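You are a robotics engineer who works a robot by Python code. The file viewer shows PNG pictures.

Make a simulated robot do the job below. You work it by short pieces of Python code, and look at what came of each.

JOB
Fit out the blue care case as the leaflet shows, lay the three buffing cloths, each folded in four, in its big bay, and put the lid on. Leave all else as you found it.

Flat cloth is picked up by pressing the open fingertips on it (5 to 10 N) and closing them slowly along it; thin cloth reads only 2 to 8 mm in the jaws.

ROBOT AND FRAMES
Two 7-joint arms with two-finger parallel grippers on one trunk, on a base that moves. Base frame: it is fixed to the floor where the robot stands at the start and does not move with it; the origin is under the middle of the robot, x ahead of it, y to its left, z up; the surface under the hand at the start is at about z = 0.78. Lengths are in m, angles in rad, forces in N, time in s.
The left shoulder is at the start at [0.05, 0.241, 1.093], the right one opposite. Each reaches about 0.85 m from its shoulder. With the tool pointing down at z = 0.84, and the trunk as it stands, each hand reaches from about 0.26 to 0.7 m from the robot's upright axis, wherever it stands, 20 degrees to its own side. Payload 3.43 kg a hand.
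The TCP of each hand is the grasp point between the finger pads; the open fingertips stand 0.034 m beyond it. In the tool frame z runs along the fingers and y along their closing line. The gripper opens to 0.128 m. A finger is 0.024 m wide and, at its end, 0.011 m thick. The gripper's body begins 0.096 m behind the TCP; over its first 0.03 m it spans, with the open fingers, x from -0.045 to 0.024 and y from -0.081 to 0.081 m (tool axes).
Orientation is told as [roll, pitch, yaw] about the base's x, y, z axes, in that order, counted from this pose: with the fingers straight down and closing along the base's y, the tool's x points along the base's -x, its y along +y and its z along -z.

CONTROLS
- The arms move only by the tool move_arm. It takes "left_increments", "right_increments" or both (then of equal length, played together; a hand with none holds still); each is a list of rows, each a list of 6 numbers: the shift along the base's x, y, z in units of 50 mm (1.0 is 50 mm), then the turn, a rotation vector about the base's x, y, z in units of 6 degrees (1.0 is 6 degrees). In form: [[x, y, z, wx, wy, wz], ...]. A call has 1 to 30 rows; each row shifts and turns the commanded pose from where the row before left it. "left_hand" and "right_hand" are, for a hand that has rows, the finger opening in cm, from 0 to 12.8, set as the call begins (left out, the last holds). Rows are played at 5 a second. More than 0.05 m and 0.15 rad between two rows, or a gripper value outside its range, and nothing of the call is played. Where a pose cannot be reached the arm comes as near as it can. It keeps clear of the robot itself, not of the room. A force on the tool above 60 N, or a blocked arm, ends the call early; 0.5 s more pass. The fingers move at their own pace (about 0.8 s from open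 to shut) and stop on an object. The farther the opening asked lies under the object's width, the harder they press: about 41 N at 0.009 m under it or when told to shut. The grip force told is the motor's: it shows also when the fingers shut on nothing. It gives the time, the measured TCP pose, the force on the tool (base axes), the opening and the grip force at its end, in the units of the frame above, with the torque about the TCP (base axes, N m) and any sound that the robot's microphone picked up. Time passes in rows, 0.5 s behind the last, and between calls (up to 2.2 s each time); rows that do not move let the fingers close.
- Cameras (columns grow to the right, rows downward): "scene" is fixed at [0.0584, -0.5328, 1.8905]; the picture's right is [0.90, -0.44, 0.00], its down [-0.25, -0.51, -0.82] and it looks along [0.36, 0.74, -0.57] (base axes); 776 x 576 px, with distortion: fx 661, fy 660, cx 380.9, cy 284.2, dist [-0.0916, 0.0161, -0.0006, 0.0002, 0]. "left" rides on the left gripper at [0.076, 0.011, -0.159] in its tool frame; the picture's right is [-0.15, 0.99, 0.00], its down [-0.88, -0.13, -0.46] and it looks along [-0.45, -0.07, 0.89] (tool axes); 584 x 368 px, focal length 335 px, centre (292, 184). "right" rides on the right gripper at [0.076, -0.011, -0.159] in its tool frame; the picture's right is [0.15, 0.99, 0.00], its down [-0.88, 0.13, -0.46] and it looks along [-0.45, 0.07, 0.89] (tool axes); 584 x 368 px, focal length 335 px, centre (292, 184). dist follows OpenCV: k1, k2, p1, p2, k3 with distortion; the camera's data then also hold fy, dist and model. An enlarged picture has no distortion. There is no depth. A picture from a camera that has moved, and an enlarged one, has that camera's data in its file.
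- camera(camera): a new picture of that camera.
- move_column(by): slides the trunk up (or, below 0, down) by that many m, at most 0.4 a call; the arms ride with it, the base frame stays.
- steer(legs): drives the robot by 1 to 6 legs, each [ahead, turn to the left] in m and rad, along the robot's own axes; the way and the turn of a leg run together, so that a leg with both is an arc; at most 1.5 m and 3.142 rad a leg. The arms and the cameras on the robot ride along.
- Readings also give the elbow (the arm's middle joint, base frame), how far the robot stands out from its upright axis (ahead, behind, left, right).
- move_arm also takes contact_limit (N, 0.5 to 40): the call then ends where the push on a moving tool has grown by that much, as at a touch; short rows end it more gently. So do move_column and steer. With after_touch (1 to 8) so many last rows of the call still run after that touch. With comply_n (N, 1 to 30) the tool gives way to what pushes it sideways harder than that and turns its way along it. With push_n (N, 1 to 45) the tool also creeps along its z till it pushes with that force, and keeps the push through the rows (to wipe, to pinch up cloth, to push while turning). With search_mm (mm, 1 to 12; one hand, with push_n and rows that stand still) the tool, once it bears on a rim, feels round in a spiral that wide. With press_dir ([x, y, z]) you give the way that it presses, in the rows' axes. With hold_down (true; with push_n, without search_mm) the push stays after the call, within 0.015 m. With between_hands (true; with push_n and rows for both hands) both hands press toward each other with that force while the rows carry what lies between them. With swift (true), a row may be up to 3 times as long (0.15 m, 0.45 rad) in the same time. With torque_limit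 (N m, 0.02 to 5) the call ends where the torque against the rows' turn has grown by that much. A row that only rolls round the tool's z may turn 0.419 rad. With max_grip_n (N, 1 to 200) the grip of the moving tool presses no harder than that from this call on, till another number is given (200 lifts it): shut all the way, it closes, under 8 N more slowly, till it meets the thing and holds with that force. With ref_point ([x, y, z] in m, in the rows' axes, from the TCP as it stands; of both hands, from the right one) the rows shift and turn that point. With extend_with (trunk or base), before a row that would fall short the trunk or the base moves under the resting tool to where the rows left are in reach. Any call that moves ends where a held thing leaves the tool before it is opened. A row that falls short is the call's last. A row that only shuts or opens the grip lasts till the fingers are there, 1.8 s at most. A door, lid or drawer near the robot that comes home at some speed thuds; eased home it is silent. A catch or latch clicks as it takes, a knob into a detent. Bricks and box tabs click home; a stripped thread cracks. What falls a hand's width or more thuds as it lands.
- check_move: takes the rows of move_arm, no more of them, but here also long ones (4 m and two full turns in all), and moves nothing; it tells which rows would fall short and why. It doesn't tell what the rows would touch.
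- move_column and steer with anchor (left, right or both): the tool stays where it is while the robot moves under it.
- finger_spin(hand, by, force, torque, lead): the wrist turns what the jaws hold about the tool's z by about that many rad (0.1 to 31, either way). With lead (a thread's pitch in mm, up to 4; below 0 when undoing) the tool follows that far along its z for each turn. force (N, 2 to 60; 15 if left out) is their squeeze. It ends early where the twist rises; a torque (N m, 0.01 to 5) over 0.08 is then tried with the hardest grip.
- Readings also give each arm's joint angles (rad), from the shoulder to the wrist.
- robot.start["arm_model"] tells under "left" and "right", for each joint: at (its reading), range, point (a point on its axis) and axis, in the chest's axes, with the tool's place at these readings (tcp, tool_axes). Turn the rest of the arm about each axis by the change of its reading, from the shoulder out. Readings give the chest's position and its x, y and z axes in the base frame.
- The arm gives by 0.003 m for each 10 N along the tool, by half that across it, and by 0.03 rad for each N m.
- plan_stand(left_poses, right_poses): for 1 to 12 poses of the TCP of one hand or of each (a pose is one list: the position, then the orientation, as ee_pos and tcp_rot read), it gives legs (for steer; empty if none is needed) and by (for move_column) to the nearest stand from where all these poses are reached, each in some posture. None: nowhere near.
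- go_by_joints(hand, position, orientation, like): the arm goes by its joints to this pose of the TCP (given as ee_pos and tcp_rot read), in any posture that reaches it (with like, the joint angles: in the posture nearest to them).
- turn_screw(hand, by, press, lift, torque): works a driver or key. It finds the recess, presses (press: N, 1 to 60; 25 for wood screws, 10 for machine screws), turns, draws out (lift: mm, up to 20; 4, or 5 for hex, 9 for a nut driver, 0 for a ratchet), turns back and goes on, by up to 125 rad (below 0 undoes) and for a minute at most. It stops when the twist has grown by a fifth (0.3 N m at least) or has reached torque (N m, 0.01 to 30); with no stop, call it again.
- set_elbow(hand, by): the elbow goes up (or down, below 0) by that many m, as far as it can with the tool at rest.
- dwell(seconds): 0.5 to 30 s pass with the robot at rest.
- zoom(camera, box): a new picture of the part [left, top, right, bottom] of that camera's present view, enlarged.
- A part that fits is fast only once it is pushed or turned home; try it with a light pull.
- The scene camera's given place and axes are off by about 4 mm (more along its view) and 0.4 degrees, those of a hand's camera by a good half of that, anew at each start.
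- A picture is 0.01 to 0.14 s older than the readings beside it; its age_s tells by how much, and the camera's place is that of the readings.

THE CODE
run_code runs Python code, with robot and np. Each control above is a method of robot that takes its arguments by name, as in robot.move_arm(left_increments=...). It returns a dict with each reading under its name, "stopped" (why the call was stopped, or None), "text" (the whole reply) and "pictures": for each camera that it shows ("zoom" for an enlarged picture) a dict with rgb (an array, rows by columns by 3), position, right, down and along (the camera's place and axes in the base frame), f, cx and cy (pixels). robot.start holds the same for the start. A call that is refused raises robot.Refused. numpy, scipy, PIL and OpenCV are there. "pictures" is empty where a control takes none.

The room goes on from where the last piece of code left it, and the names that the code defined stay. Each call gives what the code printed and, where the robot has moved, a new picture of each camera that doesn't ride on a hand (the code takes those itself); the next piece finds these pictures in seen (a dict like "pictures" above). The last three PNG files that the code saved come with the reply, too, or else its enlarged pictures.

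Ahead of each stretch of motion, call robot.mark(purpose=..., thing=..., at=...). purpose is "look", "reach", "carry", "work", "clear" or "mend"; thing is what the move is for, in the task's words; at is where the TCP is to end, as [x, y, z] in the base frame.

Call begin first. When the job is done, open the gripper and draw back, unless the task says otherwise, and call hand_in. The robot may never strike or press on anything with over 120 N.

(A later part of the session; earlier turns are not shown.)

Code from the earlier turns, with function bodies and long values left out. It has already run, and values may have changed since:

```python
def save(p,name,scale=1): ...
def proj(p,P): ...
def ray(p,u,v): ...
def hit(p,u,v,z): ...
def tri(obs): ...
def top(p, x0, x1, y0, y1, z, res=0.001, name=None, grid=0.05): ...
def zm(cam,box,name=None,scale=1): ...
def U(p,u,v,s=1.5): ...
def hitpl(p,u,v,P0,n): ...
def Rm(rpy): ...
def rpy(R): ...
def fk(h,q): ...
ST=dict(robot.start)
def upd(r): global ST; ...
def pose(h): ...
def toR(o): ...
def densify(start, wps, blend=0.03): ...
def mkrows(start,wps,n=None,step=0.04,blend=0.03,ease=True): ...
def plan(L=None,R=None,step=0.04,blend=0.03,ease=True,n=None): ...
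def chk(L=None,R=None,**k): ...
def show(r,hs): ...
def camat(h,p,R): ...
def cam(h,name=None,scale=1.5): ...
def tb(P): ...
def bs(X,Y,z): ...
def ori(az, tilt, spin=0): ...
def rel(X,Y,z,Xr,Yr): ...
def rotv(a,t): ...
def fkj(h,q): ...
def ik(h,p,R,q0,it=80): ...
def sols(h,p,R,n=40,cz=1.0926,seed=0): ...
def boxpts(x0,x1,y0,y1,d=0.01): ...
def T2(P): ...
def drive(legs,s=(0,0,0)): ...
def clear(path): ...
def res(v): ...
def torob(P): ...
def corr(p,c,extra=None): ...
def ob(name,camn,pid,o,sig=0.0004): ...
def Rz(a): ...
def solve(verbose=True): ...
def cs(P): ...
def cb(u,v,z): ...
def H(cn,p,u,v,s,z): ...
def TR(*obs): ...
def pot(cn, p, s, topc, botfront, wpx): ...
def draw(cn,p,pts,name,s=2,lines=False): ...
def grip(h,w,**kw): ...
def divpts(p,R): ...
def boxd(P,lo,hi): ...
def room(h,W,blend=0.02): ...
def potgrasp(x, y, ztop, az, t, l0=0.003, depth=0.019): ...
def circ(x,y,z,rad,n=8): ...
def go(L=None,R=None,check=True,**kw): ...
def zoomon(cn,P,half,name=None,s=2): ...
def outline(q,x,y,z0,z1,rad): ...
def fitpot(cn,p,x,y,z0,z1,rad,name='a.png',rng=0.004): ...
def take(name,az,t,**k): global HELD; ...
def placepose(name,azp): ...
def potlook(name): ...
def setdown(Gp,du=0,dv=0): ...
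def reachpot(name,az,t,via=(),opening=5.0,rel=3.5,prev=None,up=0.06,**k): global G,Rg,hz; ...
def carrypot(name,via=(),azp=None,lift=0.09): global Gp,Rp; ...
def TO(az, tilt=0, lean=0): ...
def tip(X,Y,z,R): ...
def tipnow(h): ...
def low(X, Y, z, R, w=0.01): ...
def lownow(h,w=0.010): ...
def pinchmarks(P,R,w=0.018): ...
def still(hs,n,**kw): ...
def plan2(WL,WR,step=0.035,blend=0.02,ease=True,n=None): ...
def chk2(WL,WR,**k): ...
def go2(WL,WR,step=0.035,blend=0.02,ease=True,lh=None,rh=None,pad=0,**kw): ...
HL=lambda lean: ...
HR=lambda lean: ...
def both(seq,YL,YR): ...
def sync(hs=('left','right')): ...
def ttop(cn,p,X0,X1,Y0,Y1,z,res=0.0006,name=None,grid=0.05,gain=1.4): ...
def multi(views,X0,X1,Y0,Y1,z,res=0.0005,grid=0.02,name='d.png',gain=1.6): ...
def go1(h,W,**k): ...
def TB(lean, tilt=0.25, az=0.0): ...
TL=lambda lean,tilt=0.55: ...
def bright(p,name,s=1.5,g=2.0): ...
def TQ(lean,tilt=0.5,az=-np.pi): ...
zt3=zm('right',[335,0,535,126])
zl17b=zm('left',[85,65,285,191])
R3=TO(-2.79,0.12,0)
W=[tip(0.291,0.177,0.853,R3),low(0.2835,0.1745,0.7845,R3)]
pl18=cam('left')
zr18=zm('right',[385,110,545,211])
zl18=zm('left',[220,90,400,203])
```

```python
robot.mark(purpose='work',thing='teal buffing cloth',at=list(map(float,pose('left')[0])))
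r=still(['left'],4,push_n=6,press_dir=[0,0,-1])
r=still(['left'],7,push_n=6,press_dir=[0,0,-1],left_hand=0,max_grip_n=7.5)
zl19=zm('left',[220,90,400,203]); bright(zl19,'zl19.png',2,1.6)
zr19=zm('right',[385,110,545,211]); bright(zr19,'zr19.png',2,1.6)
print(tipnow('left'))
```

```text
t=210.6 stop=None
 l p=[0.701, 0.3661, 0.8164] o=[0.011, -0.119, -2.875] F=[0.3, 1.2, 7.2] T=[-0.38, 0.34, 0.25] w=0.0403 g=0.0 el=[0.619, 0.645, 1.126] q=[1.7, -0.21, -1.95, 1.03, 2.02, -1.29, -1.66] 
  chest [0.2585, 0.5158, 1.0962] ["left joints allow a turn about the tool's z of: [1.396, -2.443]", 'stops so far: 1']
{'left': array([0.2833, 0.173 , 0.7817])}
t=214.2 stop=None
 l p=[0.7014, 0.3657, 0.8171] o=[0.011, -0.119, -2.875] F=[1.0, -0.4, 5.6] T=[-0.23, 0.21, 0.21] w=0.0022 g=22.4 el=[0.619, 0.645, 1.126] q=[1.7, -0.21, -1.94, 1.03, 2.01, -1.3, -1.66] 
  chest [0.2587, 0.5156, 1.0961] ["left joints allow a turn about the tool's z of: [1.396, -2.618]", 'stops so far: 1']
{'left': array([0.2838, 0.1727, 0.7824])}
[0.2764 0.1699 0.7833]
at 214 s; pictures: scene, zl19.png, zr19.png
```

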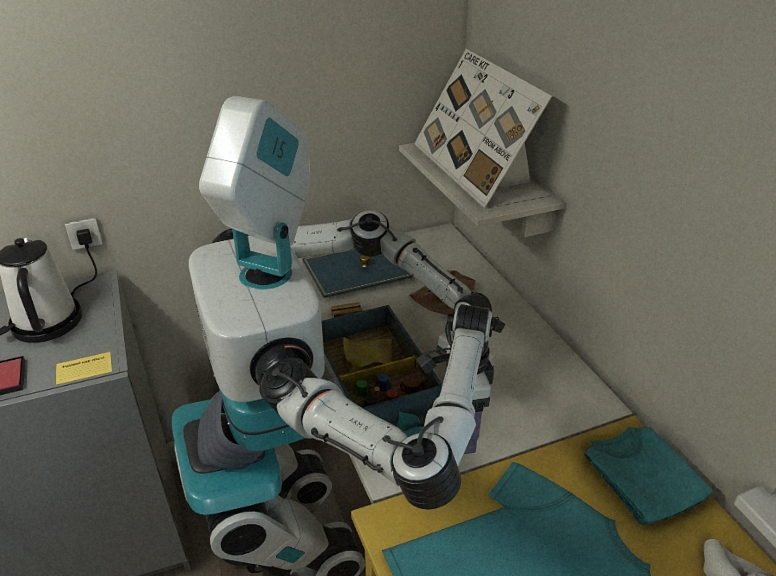

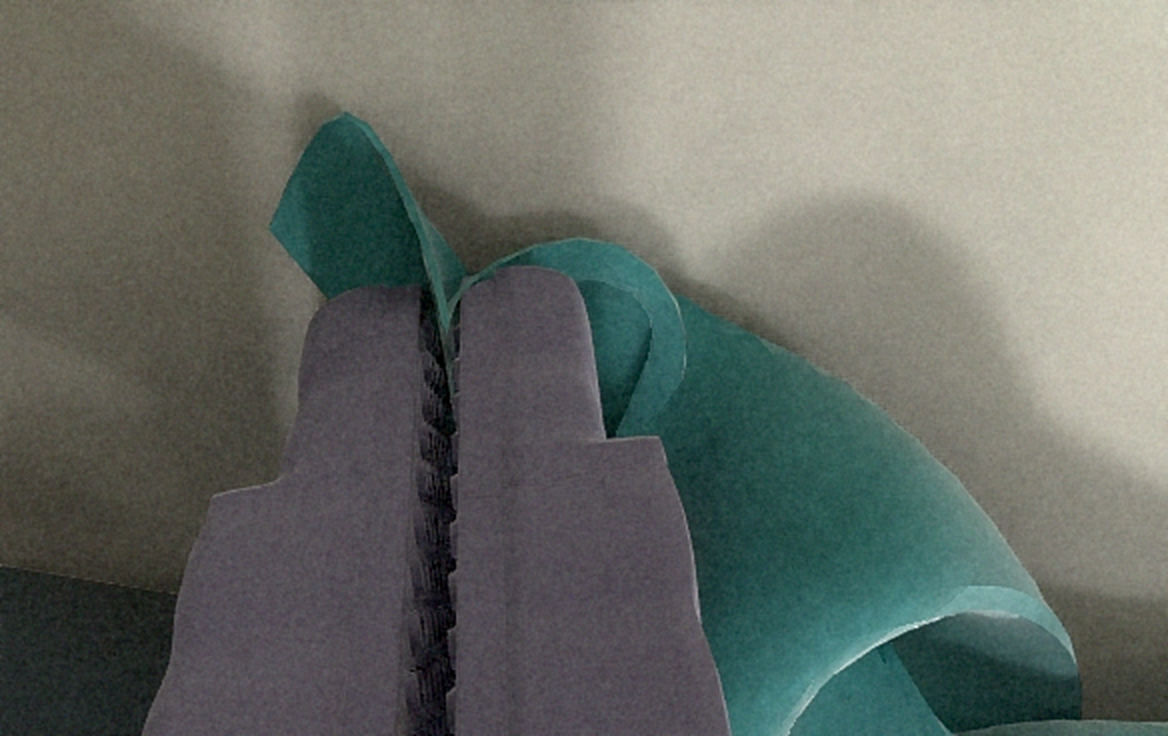

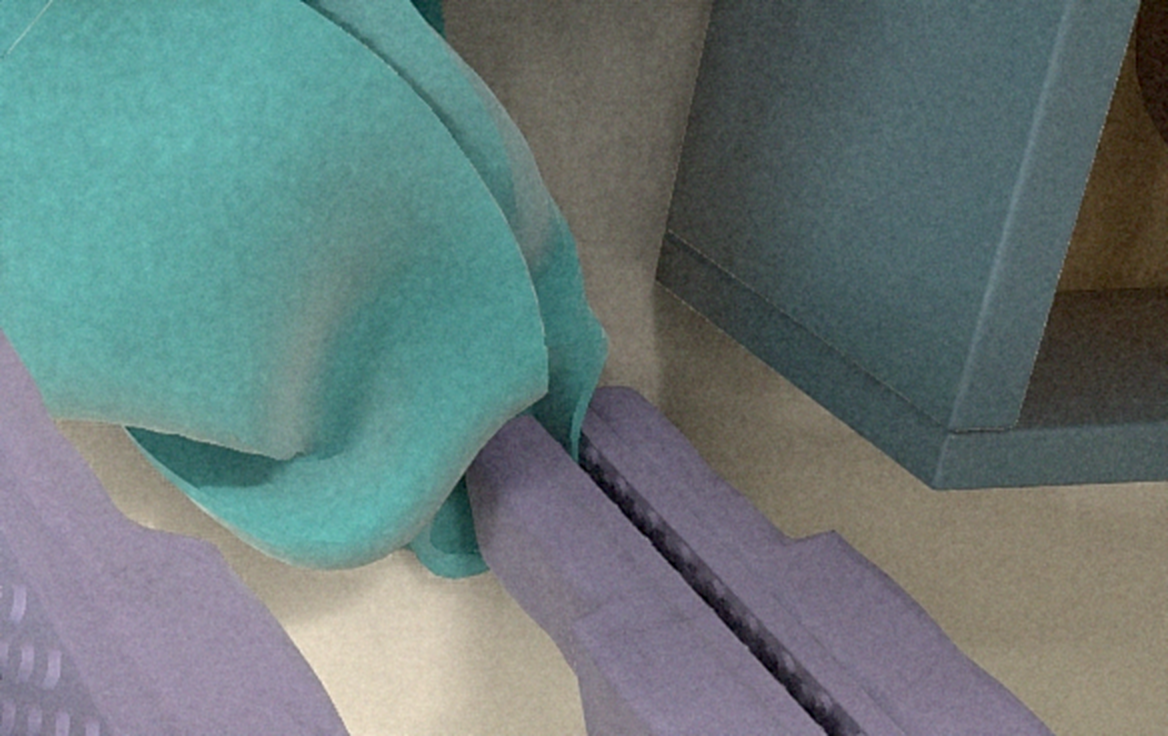

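```python
R3=TO(-2.79,0.0,0.12)
W=[tip(0.30,0.168,0.815,TO(-2.79,0.1,0)),tip(0.39,0.175,0.845,TO(-2.79,0.0,0.0)),tip(0.495,0.19,0.84,R3)]
print(chk(L=W), room('left',W))
robot.mark(purpose='work',thing='teal buffing cloth',at=list(map(float,W[-1][0])))
r=go(L=W,lh=0,max_grip_n=30,step=0.025)
sync(['left'])
pl20=cam('left'); bright(pl20,'pl20.png',2,1.6)
pr20=cam('right'); bright(pr20,'pr20.png',2,1.6)
print(tipnow('left'))
```

```text
left hand would fall short: row 3, 4, 5, 6, 7 (row 3: the arm would meet the robot's body; short by 0.026 m and 0.035 rad; no clear posture reaches the last pose from here; it does with the base 0.2 m ahead and 0.0 to the left; it does with the tool turned by [-0.262, -0.454, -0.017] rad about the base axes; with extend_with the robot looks for a place from which the rows are in reach) {}
Traceback (most recent call last):
  File "code102", line 5, in <module>
    r=go(L=W,lh=0,max_grip_n=30,step=0.025)
  File "code43", line 6, in go
    if 'every row' not in t: raise RuntimeError(t)
                             ^^^^^^^^^^^^^^^^^^^^^
RuntimeError: left hand would fall short: row 4, 5, 6, 7, 8, 9, 10, 11 (row 4: the arm would meet the robot's body; short by 0.011 m and 0.017 rad; no clear posture reaches the last pose from here; it does with the base 0.2 m ahead and 0.0 to the left; it does with the tool turned by [-0.262, -0.454, -0.017] rad about the base axes; with extend_with the robot looks for a place from which the rows are in reach)
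at 214 s; pictures: scene
```

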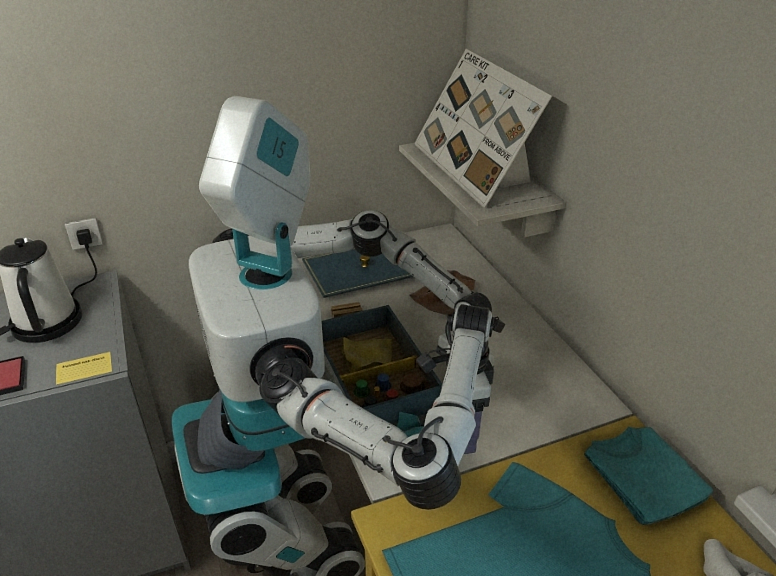

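```python
W=[tip(0.305,0.168,0.815,TO(-2.79,0.0,0.05)),tip(0.40,0.18,0.84,TO(-2.79,0.1,0.5)),tip(0.475,0.215,0.84,TO(-2.7,0.15,0.72)),tip(0.485,0.28,0.84,TO(-2.5,0.1,0.65)),tip(0.455,0.335,0.84,TO(-2.3,0.1,0.5))]
print(chk(L=W), room('left',W))
```

```text
every row is in reach {'shelf': 0.033}
at 214 s; pictures: scene
```

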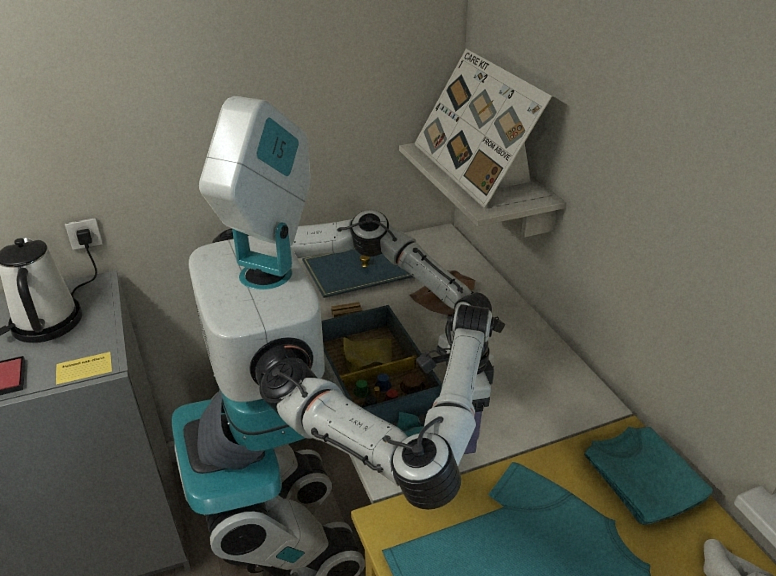

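```python
robot.mark(purpose='work',thing='teal buffing cloth',at=list(map(float,W[-1][0])))
r=go(L=W,lh=0,max_grip_n=30,step=0.025)
sync(['left'])
pl20=cam('left'); bright(pl20,'pl20.png',2,1.6)
pr20=cam('right'); bright(pr20,'pr20.png',2,1.6)
print(tipnow('left'))
```

```text
t=218.2 stop=None
 l p=[0.875, 0.5172, 0.8669] o=[0.38, 0.23, -2.36] F=[1.1, 3.6, -0.7] T=[-0.52, 0.19, -0.25] w=0.0022 g=24.4 el=[0.626, 0.784, 1.18] q=[1.88, 0.24, -2.1, 1.38, 1.58, -0.92, -1.14] 
  chest [0.2591, 0.5156, 1.0962] ["left joints allow a turn about the tool's z of: [1.745, -4.189]", 'stops so far: 1']
[0.4541 0.335  0.8362]
at 218 s; pictures: scene, pl20.png, pr20.png
```

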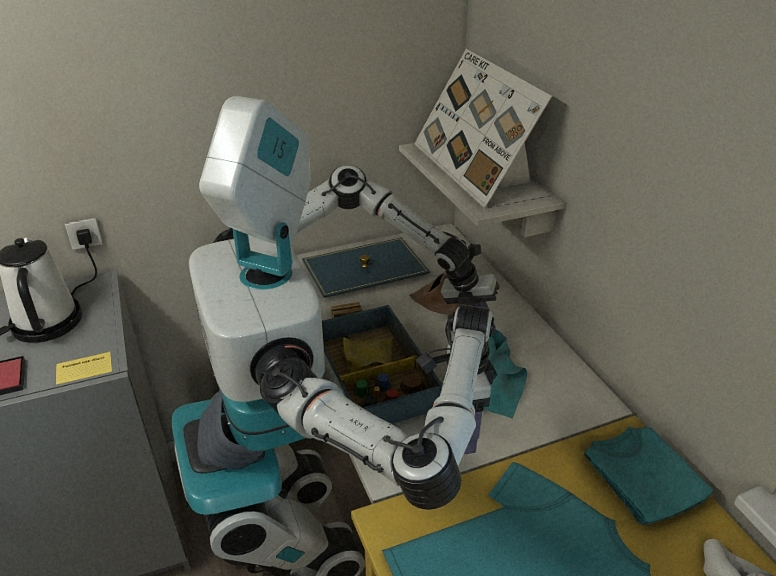

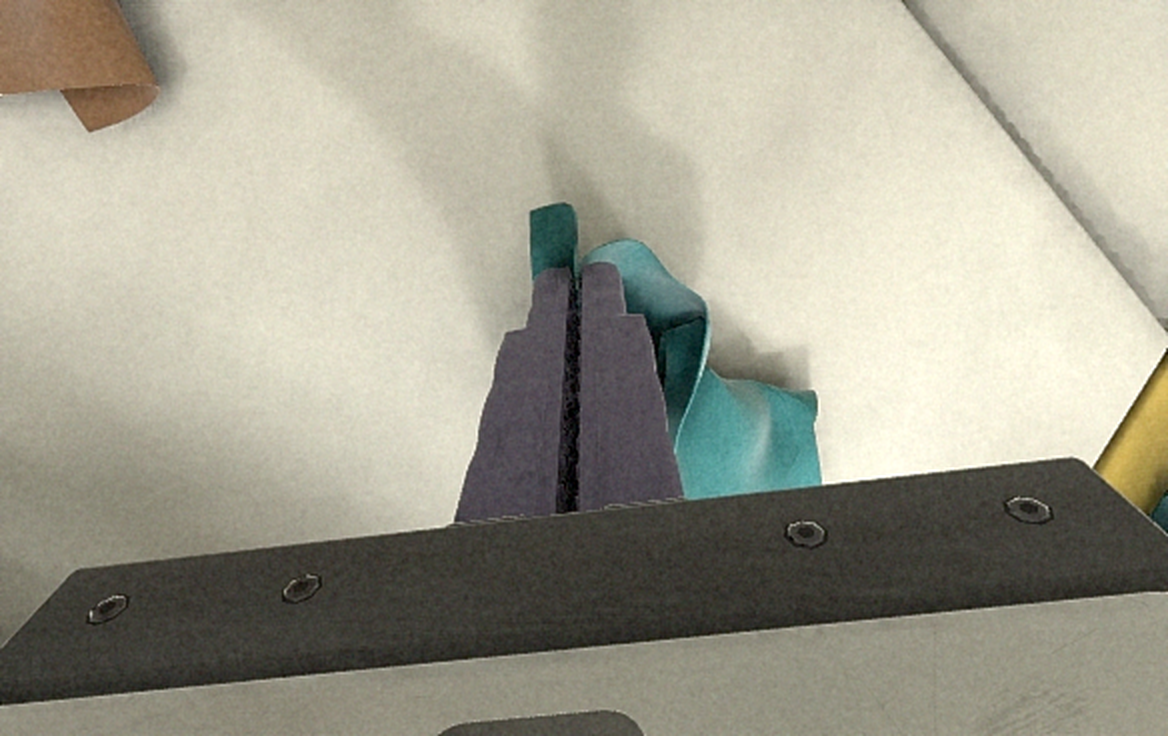

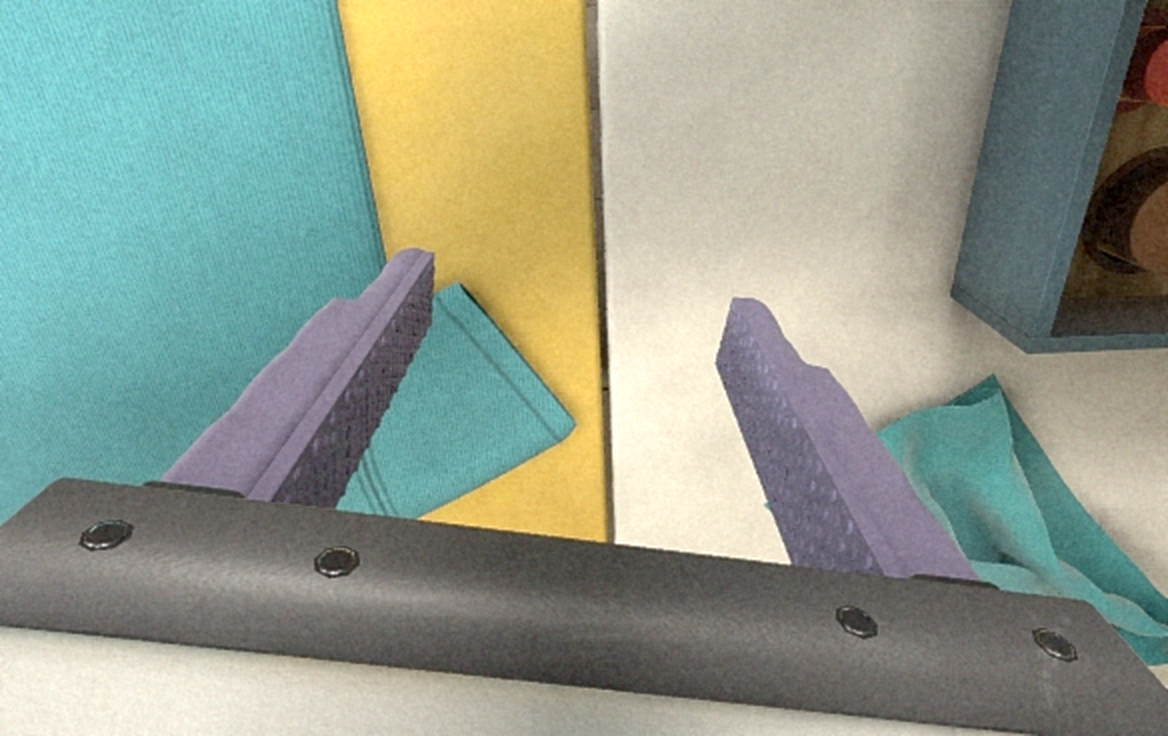

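```python
zr20=zm('right',[384,175,584,301]); bright(zr20,'zr20.png',2,1.6)
zr20b=zm('right',[404,230,584,343]); bright(zr20b,'zr20b.png',2,1.6)
zs20=zm('scene',[440,315,560,425]); bright(zs20,'zs20.png',1.5,1.8)
print(tb(H('right',pr20,995,375,2,0.781)),tb(H('right',pr20,1150,660,2,0.781)),tb(H('right',pr20,880,430,2,0.781)),tb(H('right',pr20,766,505,2,0.781)))
```

```text
[0.2964 0.215  0.781 ] [0.5355 0.3789 0.781 ] [0.3298 0.1564 0.781 ] [0.3818 0.0942 0.781 ]
at 218 s; pictures: zr20.png, zr20b.png, zs20.png
```

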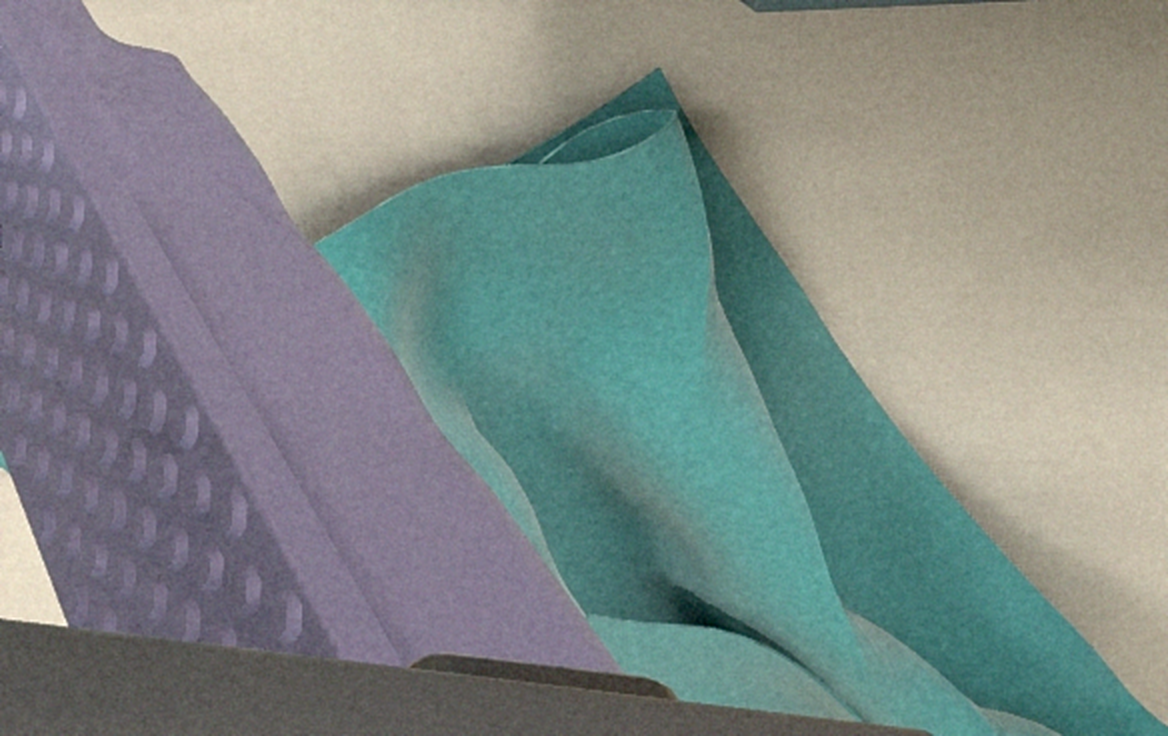

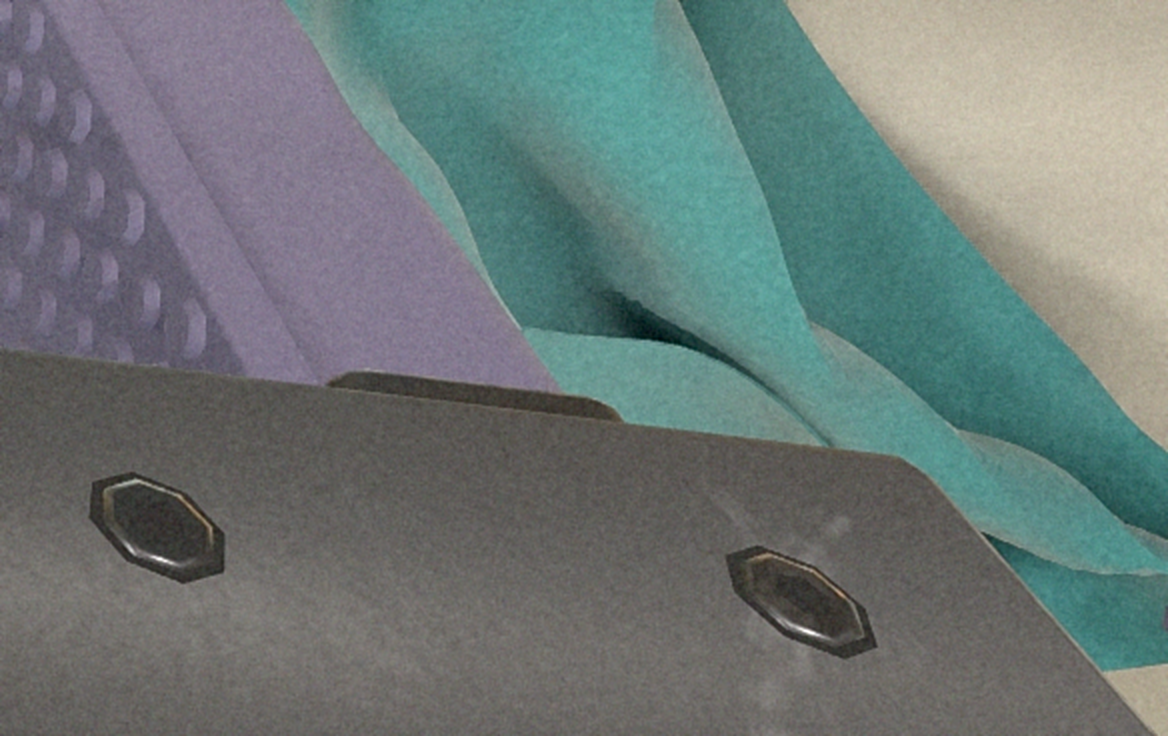

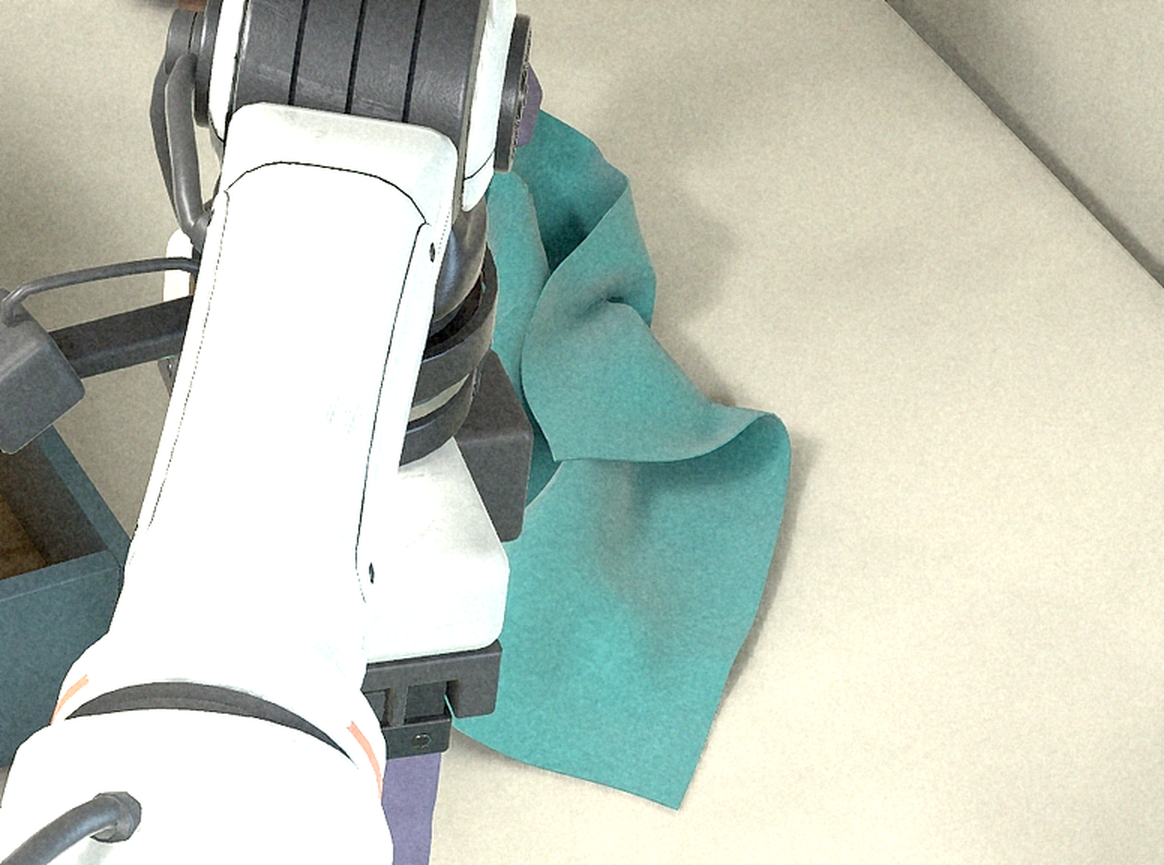

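```python
P={}
for n,(u,v) in dict(T2=(680,808),e1=(560,772),e2=(455,728),b1=(735,665),b2=(775,560),b3=(790,440)).items():
    P[n]=tb(H('scene',zs20,u,v,1.5,0.781)); print(n,np.round(P[n],4))
for n in ['e1','e2','b1','b2']:
    d=P[n]-P['T2']; print(n,np.degrees(np.arctan2(d[1],d[0])),np.linalg.norm(d))
print([np.round(tb(H('scene',zs20,555,460,1.5,z)),3) for z in (0.79,0.81,0.83)])
print(ST['right'] if 'right' in ST else ST.keys())
```

```text
T2 [0.3827 0.092  0.781 ]
e1 [0.3572 0.1176 0.781 ]
e2 [0.3371 0.1448 0.781 ]
b1 [0.4286 0.1367 0.781 ]
b2 [0.4641 0.1715 0.781 ]
b3 [0.4977 0.2169 0.781 ]
e1 134.83654839482435 0.03610291860512988
e2 130.76734480891585 0.06979053825409343
b1 44.26523664500359 0.0640729870354108
b2 44.32002229609349 0.11373758845632738
[array([0.418, 0.228, 0.79 ]), array([0.405, 0.21 , 0.81 ]), array([0.392, 0.192, 0.83 ])]
dict_keys(['stopped', 'text', 'clock', 'left_ee_pos', 'left_tcp_rot', 'left_wrist_force', 'left_ft_torque', 'left_width', 'left_gripper_force', 'left_joint angles', 'left_elbow', 'right_ee_pos', 'right_tcp_rot', 'right_wrist_force', 'right_ft_torque', 'right_width', 'right_gripper_force', 'right_joint angles', 'right_elbow', 'trunk travel left (down, up)', 'robot x, y, heading', 'stands out', 'chest position', 'chest axes', 'pictures', 'arm_model', "left joints allow a turn about the tool's z of", "right joints allow a turn about the tool's z of", 'stops so far', 'stopped in leg 1', 'left_mean force', 'right_mean force', 'stopped in row 11 (left hand)', 'stopped in row 9 (left hand)', 'left hand out of reach, approached as far as the arm can', 'stopped in row 7 (left hand)'])
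at 218 s; pictures: none, as the robot has not moved
```

```python
def cpinch(C,bdeg,edeg,db=0.029,de=0.015):
    b=np.radians(bdeg); e=np.radians(edeg)
    return np.array(C[:2])+db*np.array([np.cos(b),np.sin(b)])+de*np.array([np.cos(e),np.sin(e)])
c=cpinch((0.3825,0.093),44.3,134.5); print(c)
RR=TO(-0.798,0,0)
WR=[tip(0.36,0.10,0.86,TO(-0.7,0,0)),tip(c[0],c[1],0.825,RR),tip(c[0],c[1],0.792,RR)]
WL=[tip(0.457,0.338,0.80,TO(-2.3,0.1,0.5))]
print(chk(L=WL,R=WR))
robot.mark(purpose='reach',thing='teal buffing cloth',at=list(map(float,WR[-1][0])))
r=go(L=WL,R=WR,rh=3.6)
pr21=cam('right'); bright(pr21,'pr21.png',2,1.6)
print(tipnow('right'))
```

```text
[0.3927 0.124 ]
every row is in reach
t=220.6 stop=None
 l p=[0.8785, 0.5201, 0.8307] o=[0.381, 0.23, -2.361] F=[-1.8, 3.0, -1.4] T=[-0.37, -0.47, 0.01] w=0.0022 g=24.9 el=[0.631, 0.781, 1.159] q=[1.81, 0.23, -2.12, 1.36, 1.52, -0.88, -1.12]
 r p=[0.8086, 0.3086, 0.8257] o=[-0.005, -0.004, -0.883] F=[0.2, 0.7, -0.3] T=[-0.18, 0.0, 0.0] w=0.0361 g=0.0 el=[0.569, 0.137, 1.115] q=[1.65, 0.43, -1.84, 1.22, -1.42, 1.39, -1.57] 
  chest [0.259, 0.5156, 1.0963] ["left joints allow a turn about the tool's z of: [1.92, -4.189]", "right joints allow a turn about the tool's z of: [4.712, -1.396]", 'stops so far: 1']
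[0.3918 0.1239 0.7917]
at 221 s; pictures: scene, pr21.png
```

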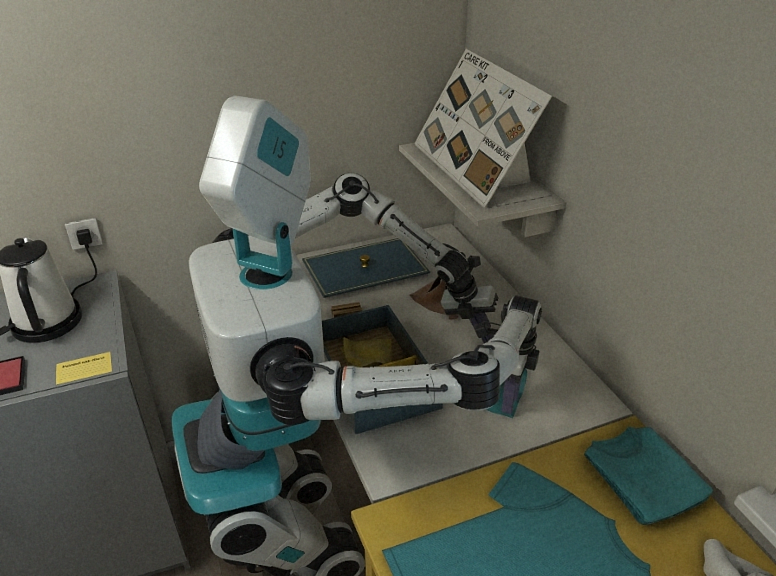

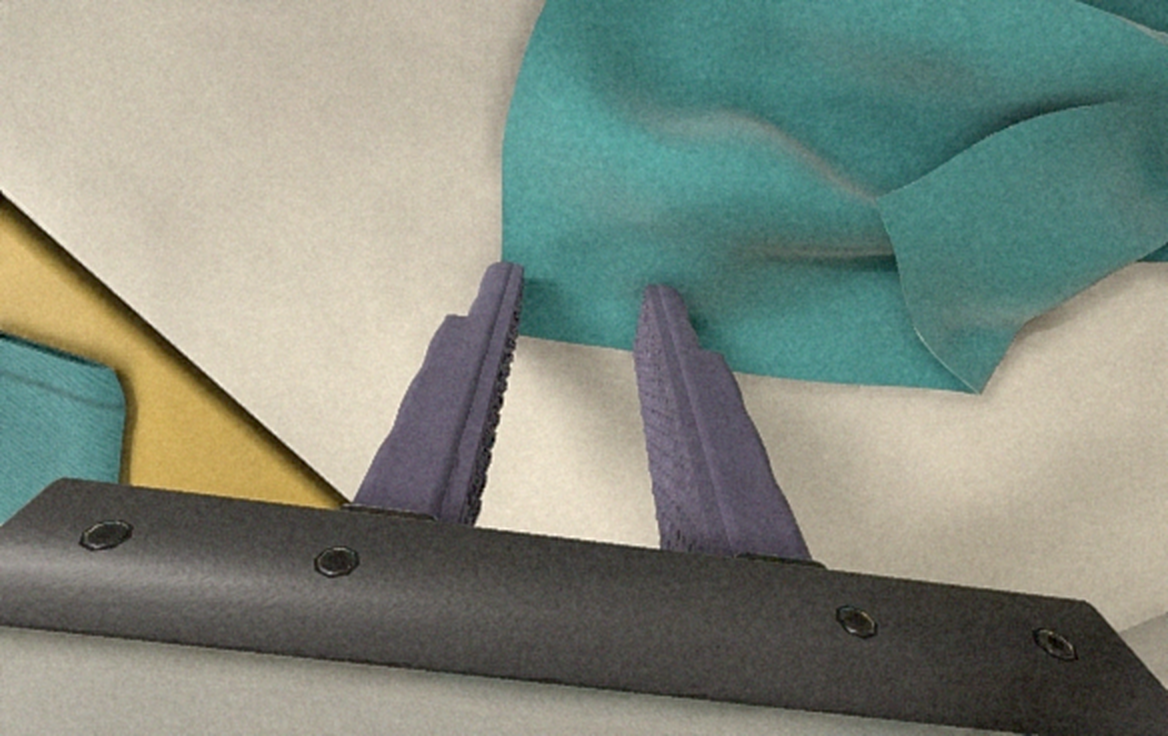

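```python
A=[tb(H('right',pr21,u,v,2,0.781))[:2] for u,v in [(503,180),(503,255)]]
B=[tb(H('right',pr21,u,v,2,0.781))[:2] for u,v in [(525,337),(630,351),(760,377)]]
def ldist(p,a,b):
    d=(b-a)/np.linalg.norm(b-a); return float(d[0]*(p-a)[1]-d[1]*(p-a)[0]),float(np.degrees(np.arctan2(d[1],d[0])))
t=tipnow('right')[:2]
print(ldist(t,A[1],A[0]),ldist(t,B[0],B[2]),ldist(t,B[0],B[1]))
```

```text
(-0.02457649431702387, 139.9035274264308) (0.016668943214793116, 42.53647348599259) (0.016046112875832158, 44.82703029065375)
at 221 s; pictures: none, as the robot has not moved
```

```python
c2=t+0.004*np.array([0.73,0.68])+np.array([0.0008,0])
W=[tip(c2[0],c2[1],0.7835,RR)]
robot.mark(purpose='work',thing='teal buffing cloth',at=list(map(float,W[-1][0])))
r=go(R=W)
r=still(['right'],4,push_n=7,press_dir=[0,0,-1])
r=still(['right'],7,push_n=7,press_dir=[0,0,-1],right_hand=0,max_grip_n=7.5)
pr22=cam('right'); bright(pr22,'pr22.png',2,1.6)
```

```text
t=221.2 stop=None
 r p=[0.8121, 0.3105, 0.8176] o=[-0.005, -0.004, -0.883] F=[0.3, 1.2, 0.4] T=[-0.31, 0.07, 0.14] w=0.0361 g=0.0 el=[0.571, 0.141, 1.11] q=[1.64, 0.41, -1.84, 1.2, -1.43, 1.38, -1.57] 
  chest [0.2591, 0.5156, 1.0963] ["right joints allow a turn about the tool's z of: [4.712, -1.396]", 'stops so far: 1']
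t=222.2 stop=None
 r p=[0.812, 0.3109, 0.8153] o=[-0.002, -0.005, -0.883] F=[-1.2, -0.1, 7.5] T=[-0.22, 0.18, 0.12] w=0.0361 g=0.1 el=[0.571, 0.141, 1.109] q=[1.63, 0.41, -1.84, 1.2, -1.43, 1.37, -1.57] 
  chest [0.2584, 0.5157, 1.0964] ["right joints allow a turn about the tool's z of: [4.712, -1.396]", 'stops so far: 1']
{'right': array([0.3948, 0.1268, 0.7813])}
t=227.2 stop=None
 r p=[0.8124, 0.3111, 0.8153] o=[0.0, 0.0, -0.888] F=[-0.4, 0.1, 6.2] T=[-0.04, 0.13, 0.02] w=0.0022 g=8.6 el=[0.571, 0.141, 1.108] q=[1.63, 0.41, -1.83, 1.2, -1.43, 1.37, -1.57] 
  chest [0.2585, 0.5158, 1.0963] ["right joints allow a turn about the tool's z of: [4.538, -1.396]", 'stops so far: 1']
{'right': array([0.3954, 0.1269, 0.7813])}
at 227 s; pictures: scene, pr22.png
```

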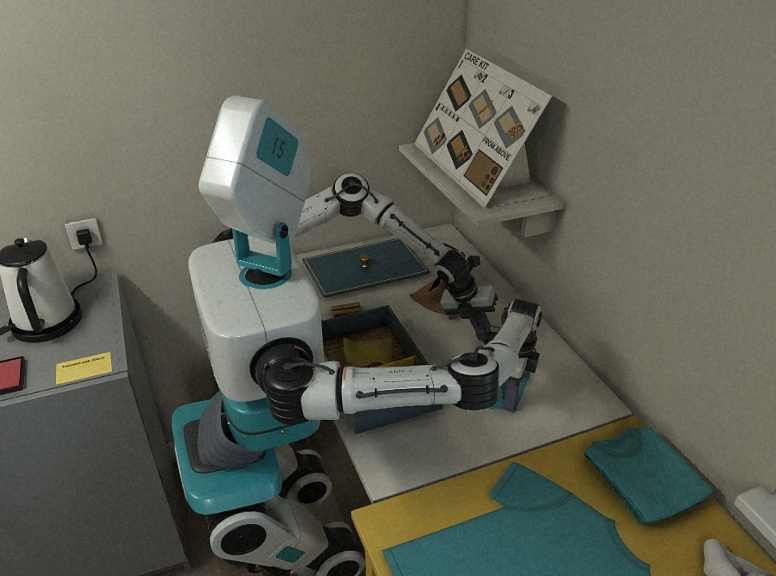

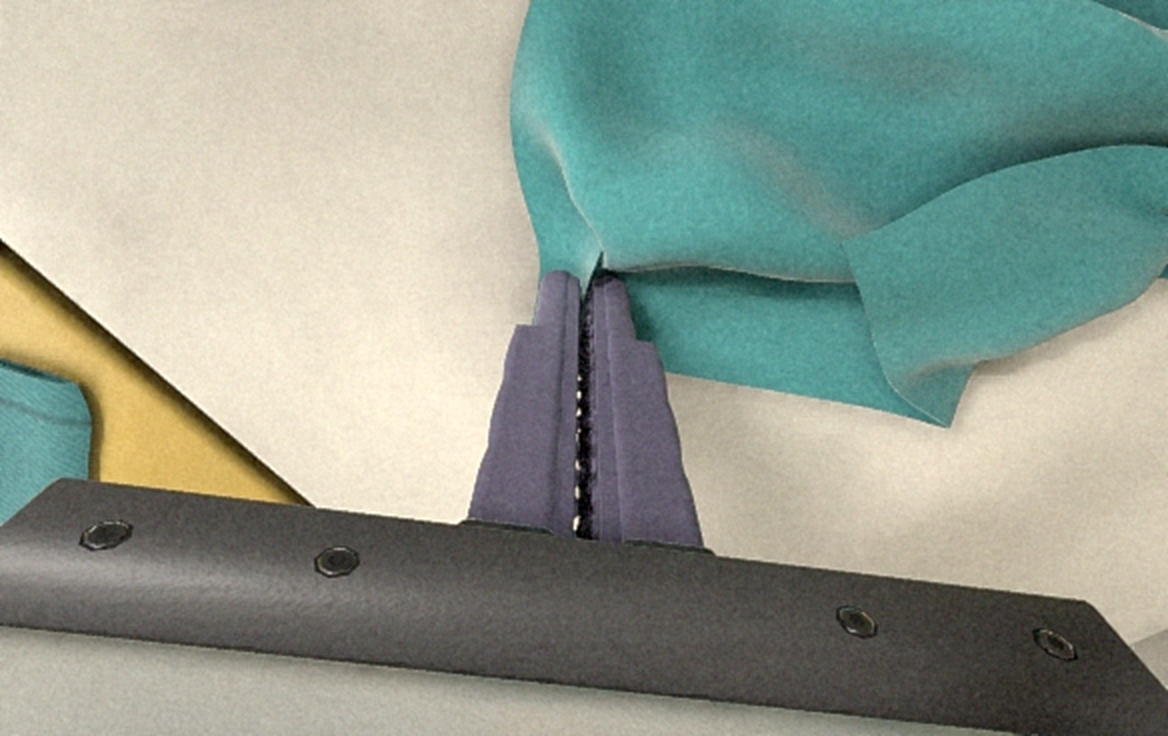

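```python
WR=[tip(0.396,0.122,0.81,TO(-0.82,0,0)),tip(0.402,0.085,0.85,TO(-0.92,0,0)),tip(0.41,0.018,0.868,TO(-1.05,0,0))]
WL=[tip(0.44,0.342,0.84,TO(-2.3,0.1,0.5)),tip(0.39,0.31,0.885,TO(-1.75,0.05,0.25)),tip(0.335,0.235,0.885,TO(-1.05,0.1,0))]
print(chk(L=WL,R=WR))
robot.mark(purpose='clear',thing='teal buffing cloth',at=list(map(float,pose('left')[0])))
grip('left',3.6)
robot.mark(purpose='work',thing='teal buffing cloth',at=list(map(float,WR[-1][0])))
r=go(L=WL,R=WR,lh=3.6,rh=0,max_grip_n=30,step=0.025)
sync(['right'])
pl23=cam('left'); bright(pl23,'pl23.png',2,1.6)
pr23=cam('right'); bright(pr23,'pr23.png',2,1.6)
```

```text
every row is in reach
t=228.0 stop=None
 l p=[0.8782, 0.5203, 0.8315] o=[0.382, 0.232, -2.36] F=[-1.9, 3.7, -1.9] T=[-0.52, -0.5, -0.01] w=0.0361 g=0.2 el=[0.631, 0.781, 1.159] q=[1.81, 0.23, -2.12, 1.36, 1.52, -0.88, -1.12] 
  chest [0.2585, 0.5158, 1.0964] ["left joints allow a turn about the tool's z of: [1.92, -4.189]", 'stops so far: 1']
t=232.7 stop=None
 l p=[0.7605, 0.4277, 0.9187] o=[0.005, -0.099, -1.133] F=[-1.0, 1.3, -1.8] T=[-0.13, -0.1, 0.09] w=0.0361 g=0.1 el=[0.615, 0.712, 1.208] q=[1.96, 0.0, -1.98, 1.22, 2.08, -1.25, 0.03]
 r p=[0.8163, 0.2007, 0.8984] o=[0.0, 0.0, -1.138] F=[0.4, 1.4, -0.6] T=[-0.31, 0.13, -0.02] w=0.0022 g=23.7 el=[0.537, 0.089, 1.143] q=[1.76, 0.61, -1.79, 1.16, -1.38, 1.53, -1.56] 
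  chest [0.2591, 0.5157, 1.0967] ["left joints allow a turn about the tool's z of: [2.967, -3.316]", "right joints allow a turn about the tool's z of: [4.538, -1.396]", 'stops so far: 1']
at 233 s; pictures: scene, pl23.png, pr23.png
```

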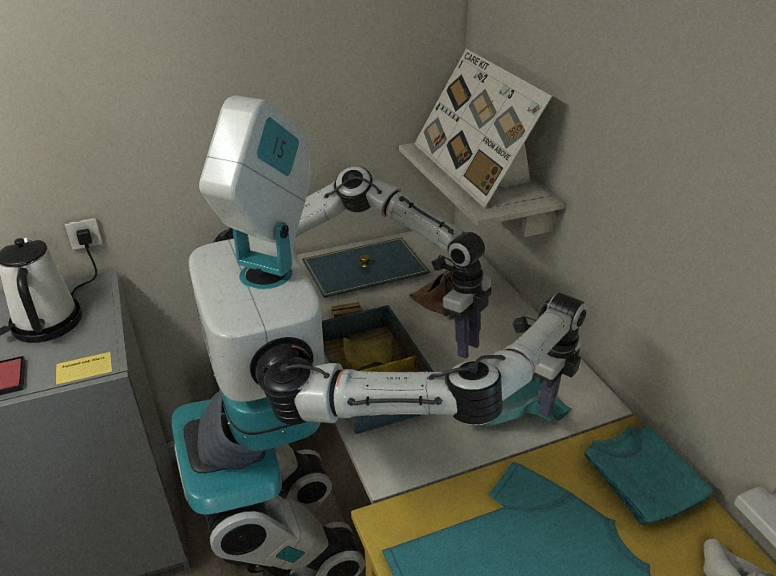

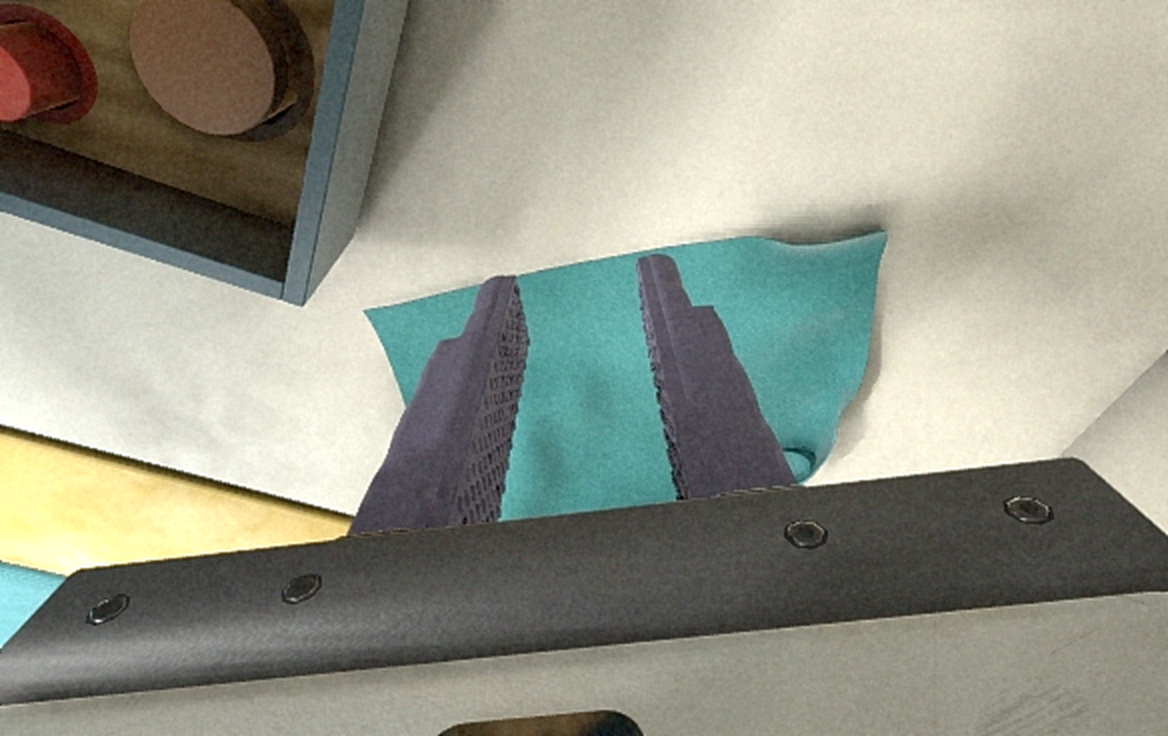

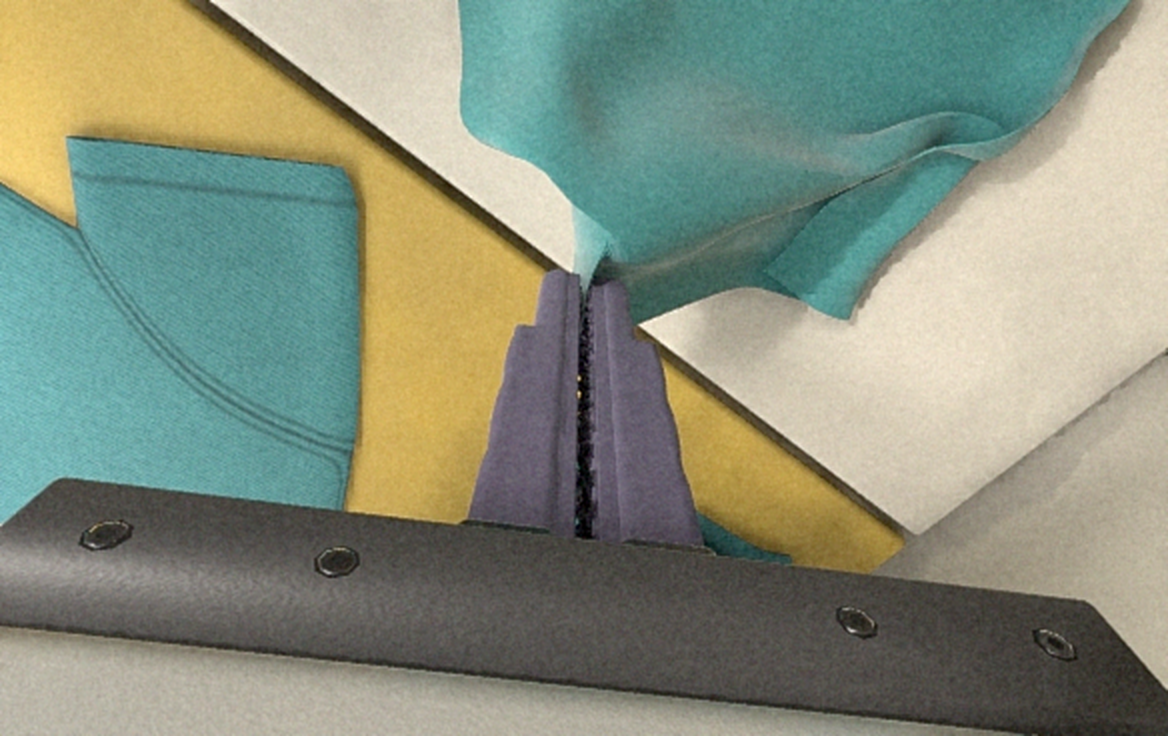

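```python
P={}
for n,(u,v) in dict(T1=(363,310),e1=(385,348),e2=(405,400),b1=(480,284),b2=(630,252),T3=(886,232)).items():
    P[n]=tb(H('left',pl23,u,v,2,0.781)); print(n,np.round(P[n],4))
for n in ['e1','e2','b1','b2','T3']:
    d=P[n]-P['T1']; print(n,np.degrees(np.arctan2(d[1],d[0])),np.linalg.norm(d))
zl23=zm('left',[160,125,280,201]); bright(zl23,'zl23.png',2,1.5)
print(tipnow('right'))
```

```text
T1 [0.2599 0.1444 0.781 ]
e1 [0.2746 0.1271 0.781 ]
e2 [0.2916 0.0993 0.781 ]
b1 [0.3084 0.1783 0.781 ]
b2 [0.3682 0.2193 0.781 ]
T3 [0.4743 0.2715 0.781 ]
e1 -49.691657087976 0.02272566330036797
e2 -54.90391357464673 0.05512676376718203
b1 34.924280974393625 0.059158805922621654
b2 34.64106137881516 0.13171020437605754
T3 30.66500504272473 0.24925606630037409
[0.4088 0.0173 0.8644]
at 233 s; pictures: zl23.png
```

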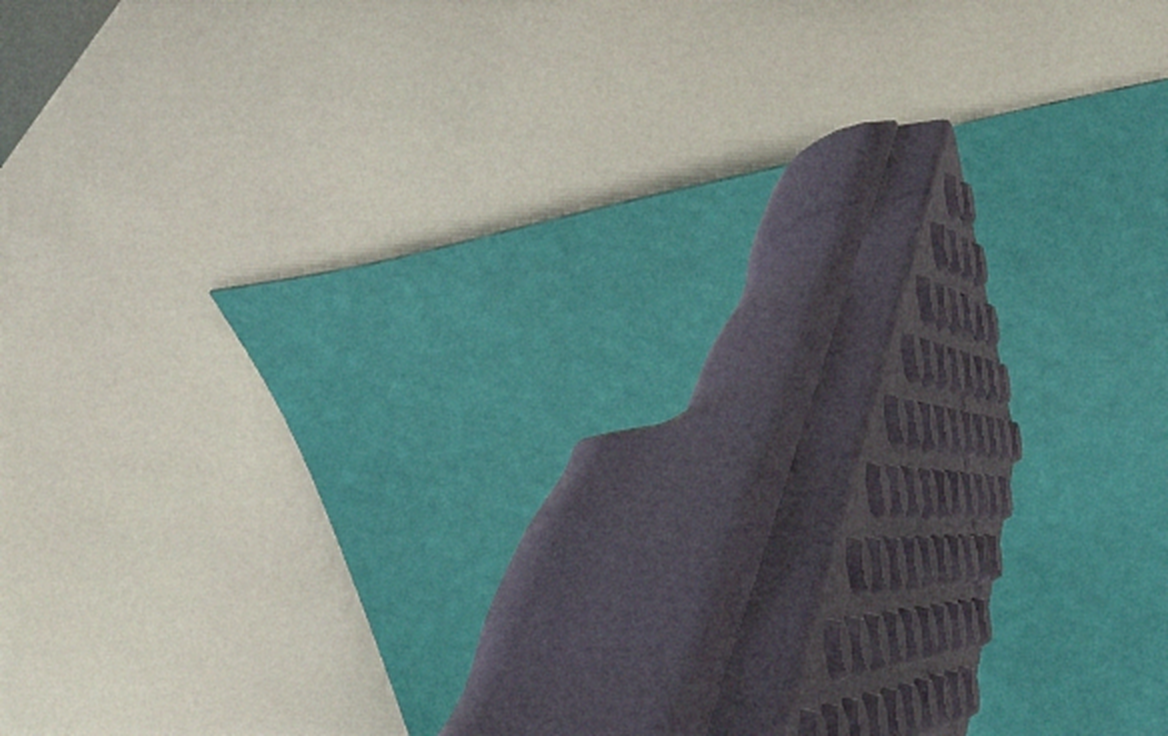

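```python
c=cpinch(P['T1'],35,-53); print(c)
RL=TO(-0.96,0.08,0)
W=[tip(c[0],c[1]+0.004,0.825,RL),tip(c[0],c[1],0.7845,RL)]
print(chk(L=W))
robot.mark(purpose='reach',thing='teal buffing cloth',at=list(map(float,W[-1][0])))
r=go(L=W,lh=3.6)
pl24=cam('left'); bright(pl24,'pl24.png',2,1.6)
print(tipnow('left'))
```

```text
[0.2927 0.149 ]
every row is in reach
t=234.0 stop=None
 l p=[0.7115, 0.3446, 0.8176] o=[0.007, -0.079, -1.045] F=[0.6, 0.4, -1.6] T=[-0.07, 0.13, 0.19] w=0.0361 g=0.2 el=[0.61, 0.631, 1.147] q=[1.78, -0.26, -2.03, 1.09, 1.98, -1.15, 0.28] 
  chest [0.2592, 0.5156, 1.0957] ["left joints allow a turn about the tool's z of: [3.316, -1.222]", 'stops so far: 1']
[0.2937 0.1495 0.7837]
at 234 s; pictures: scene, pl24.png
```

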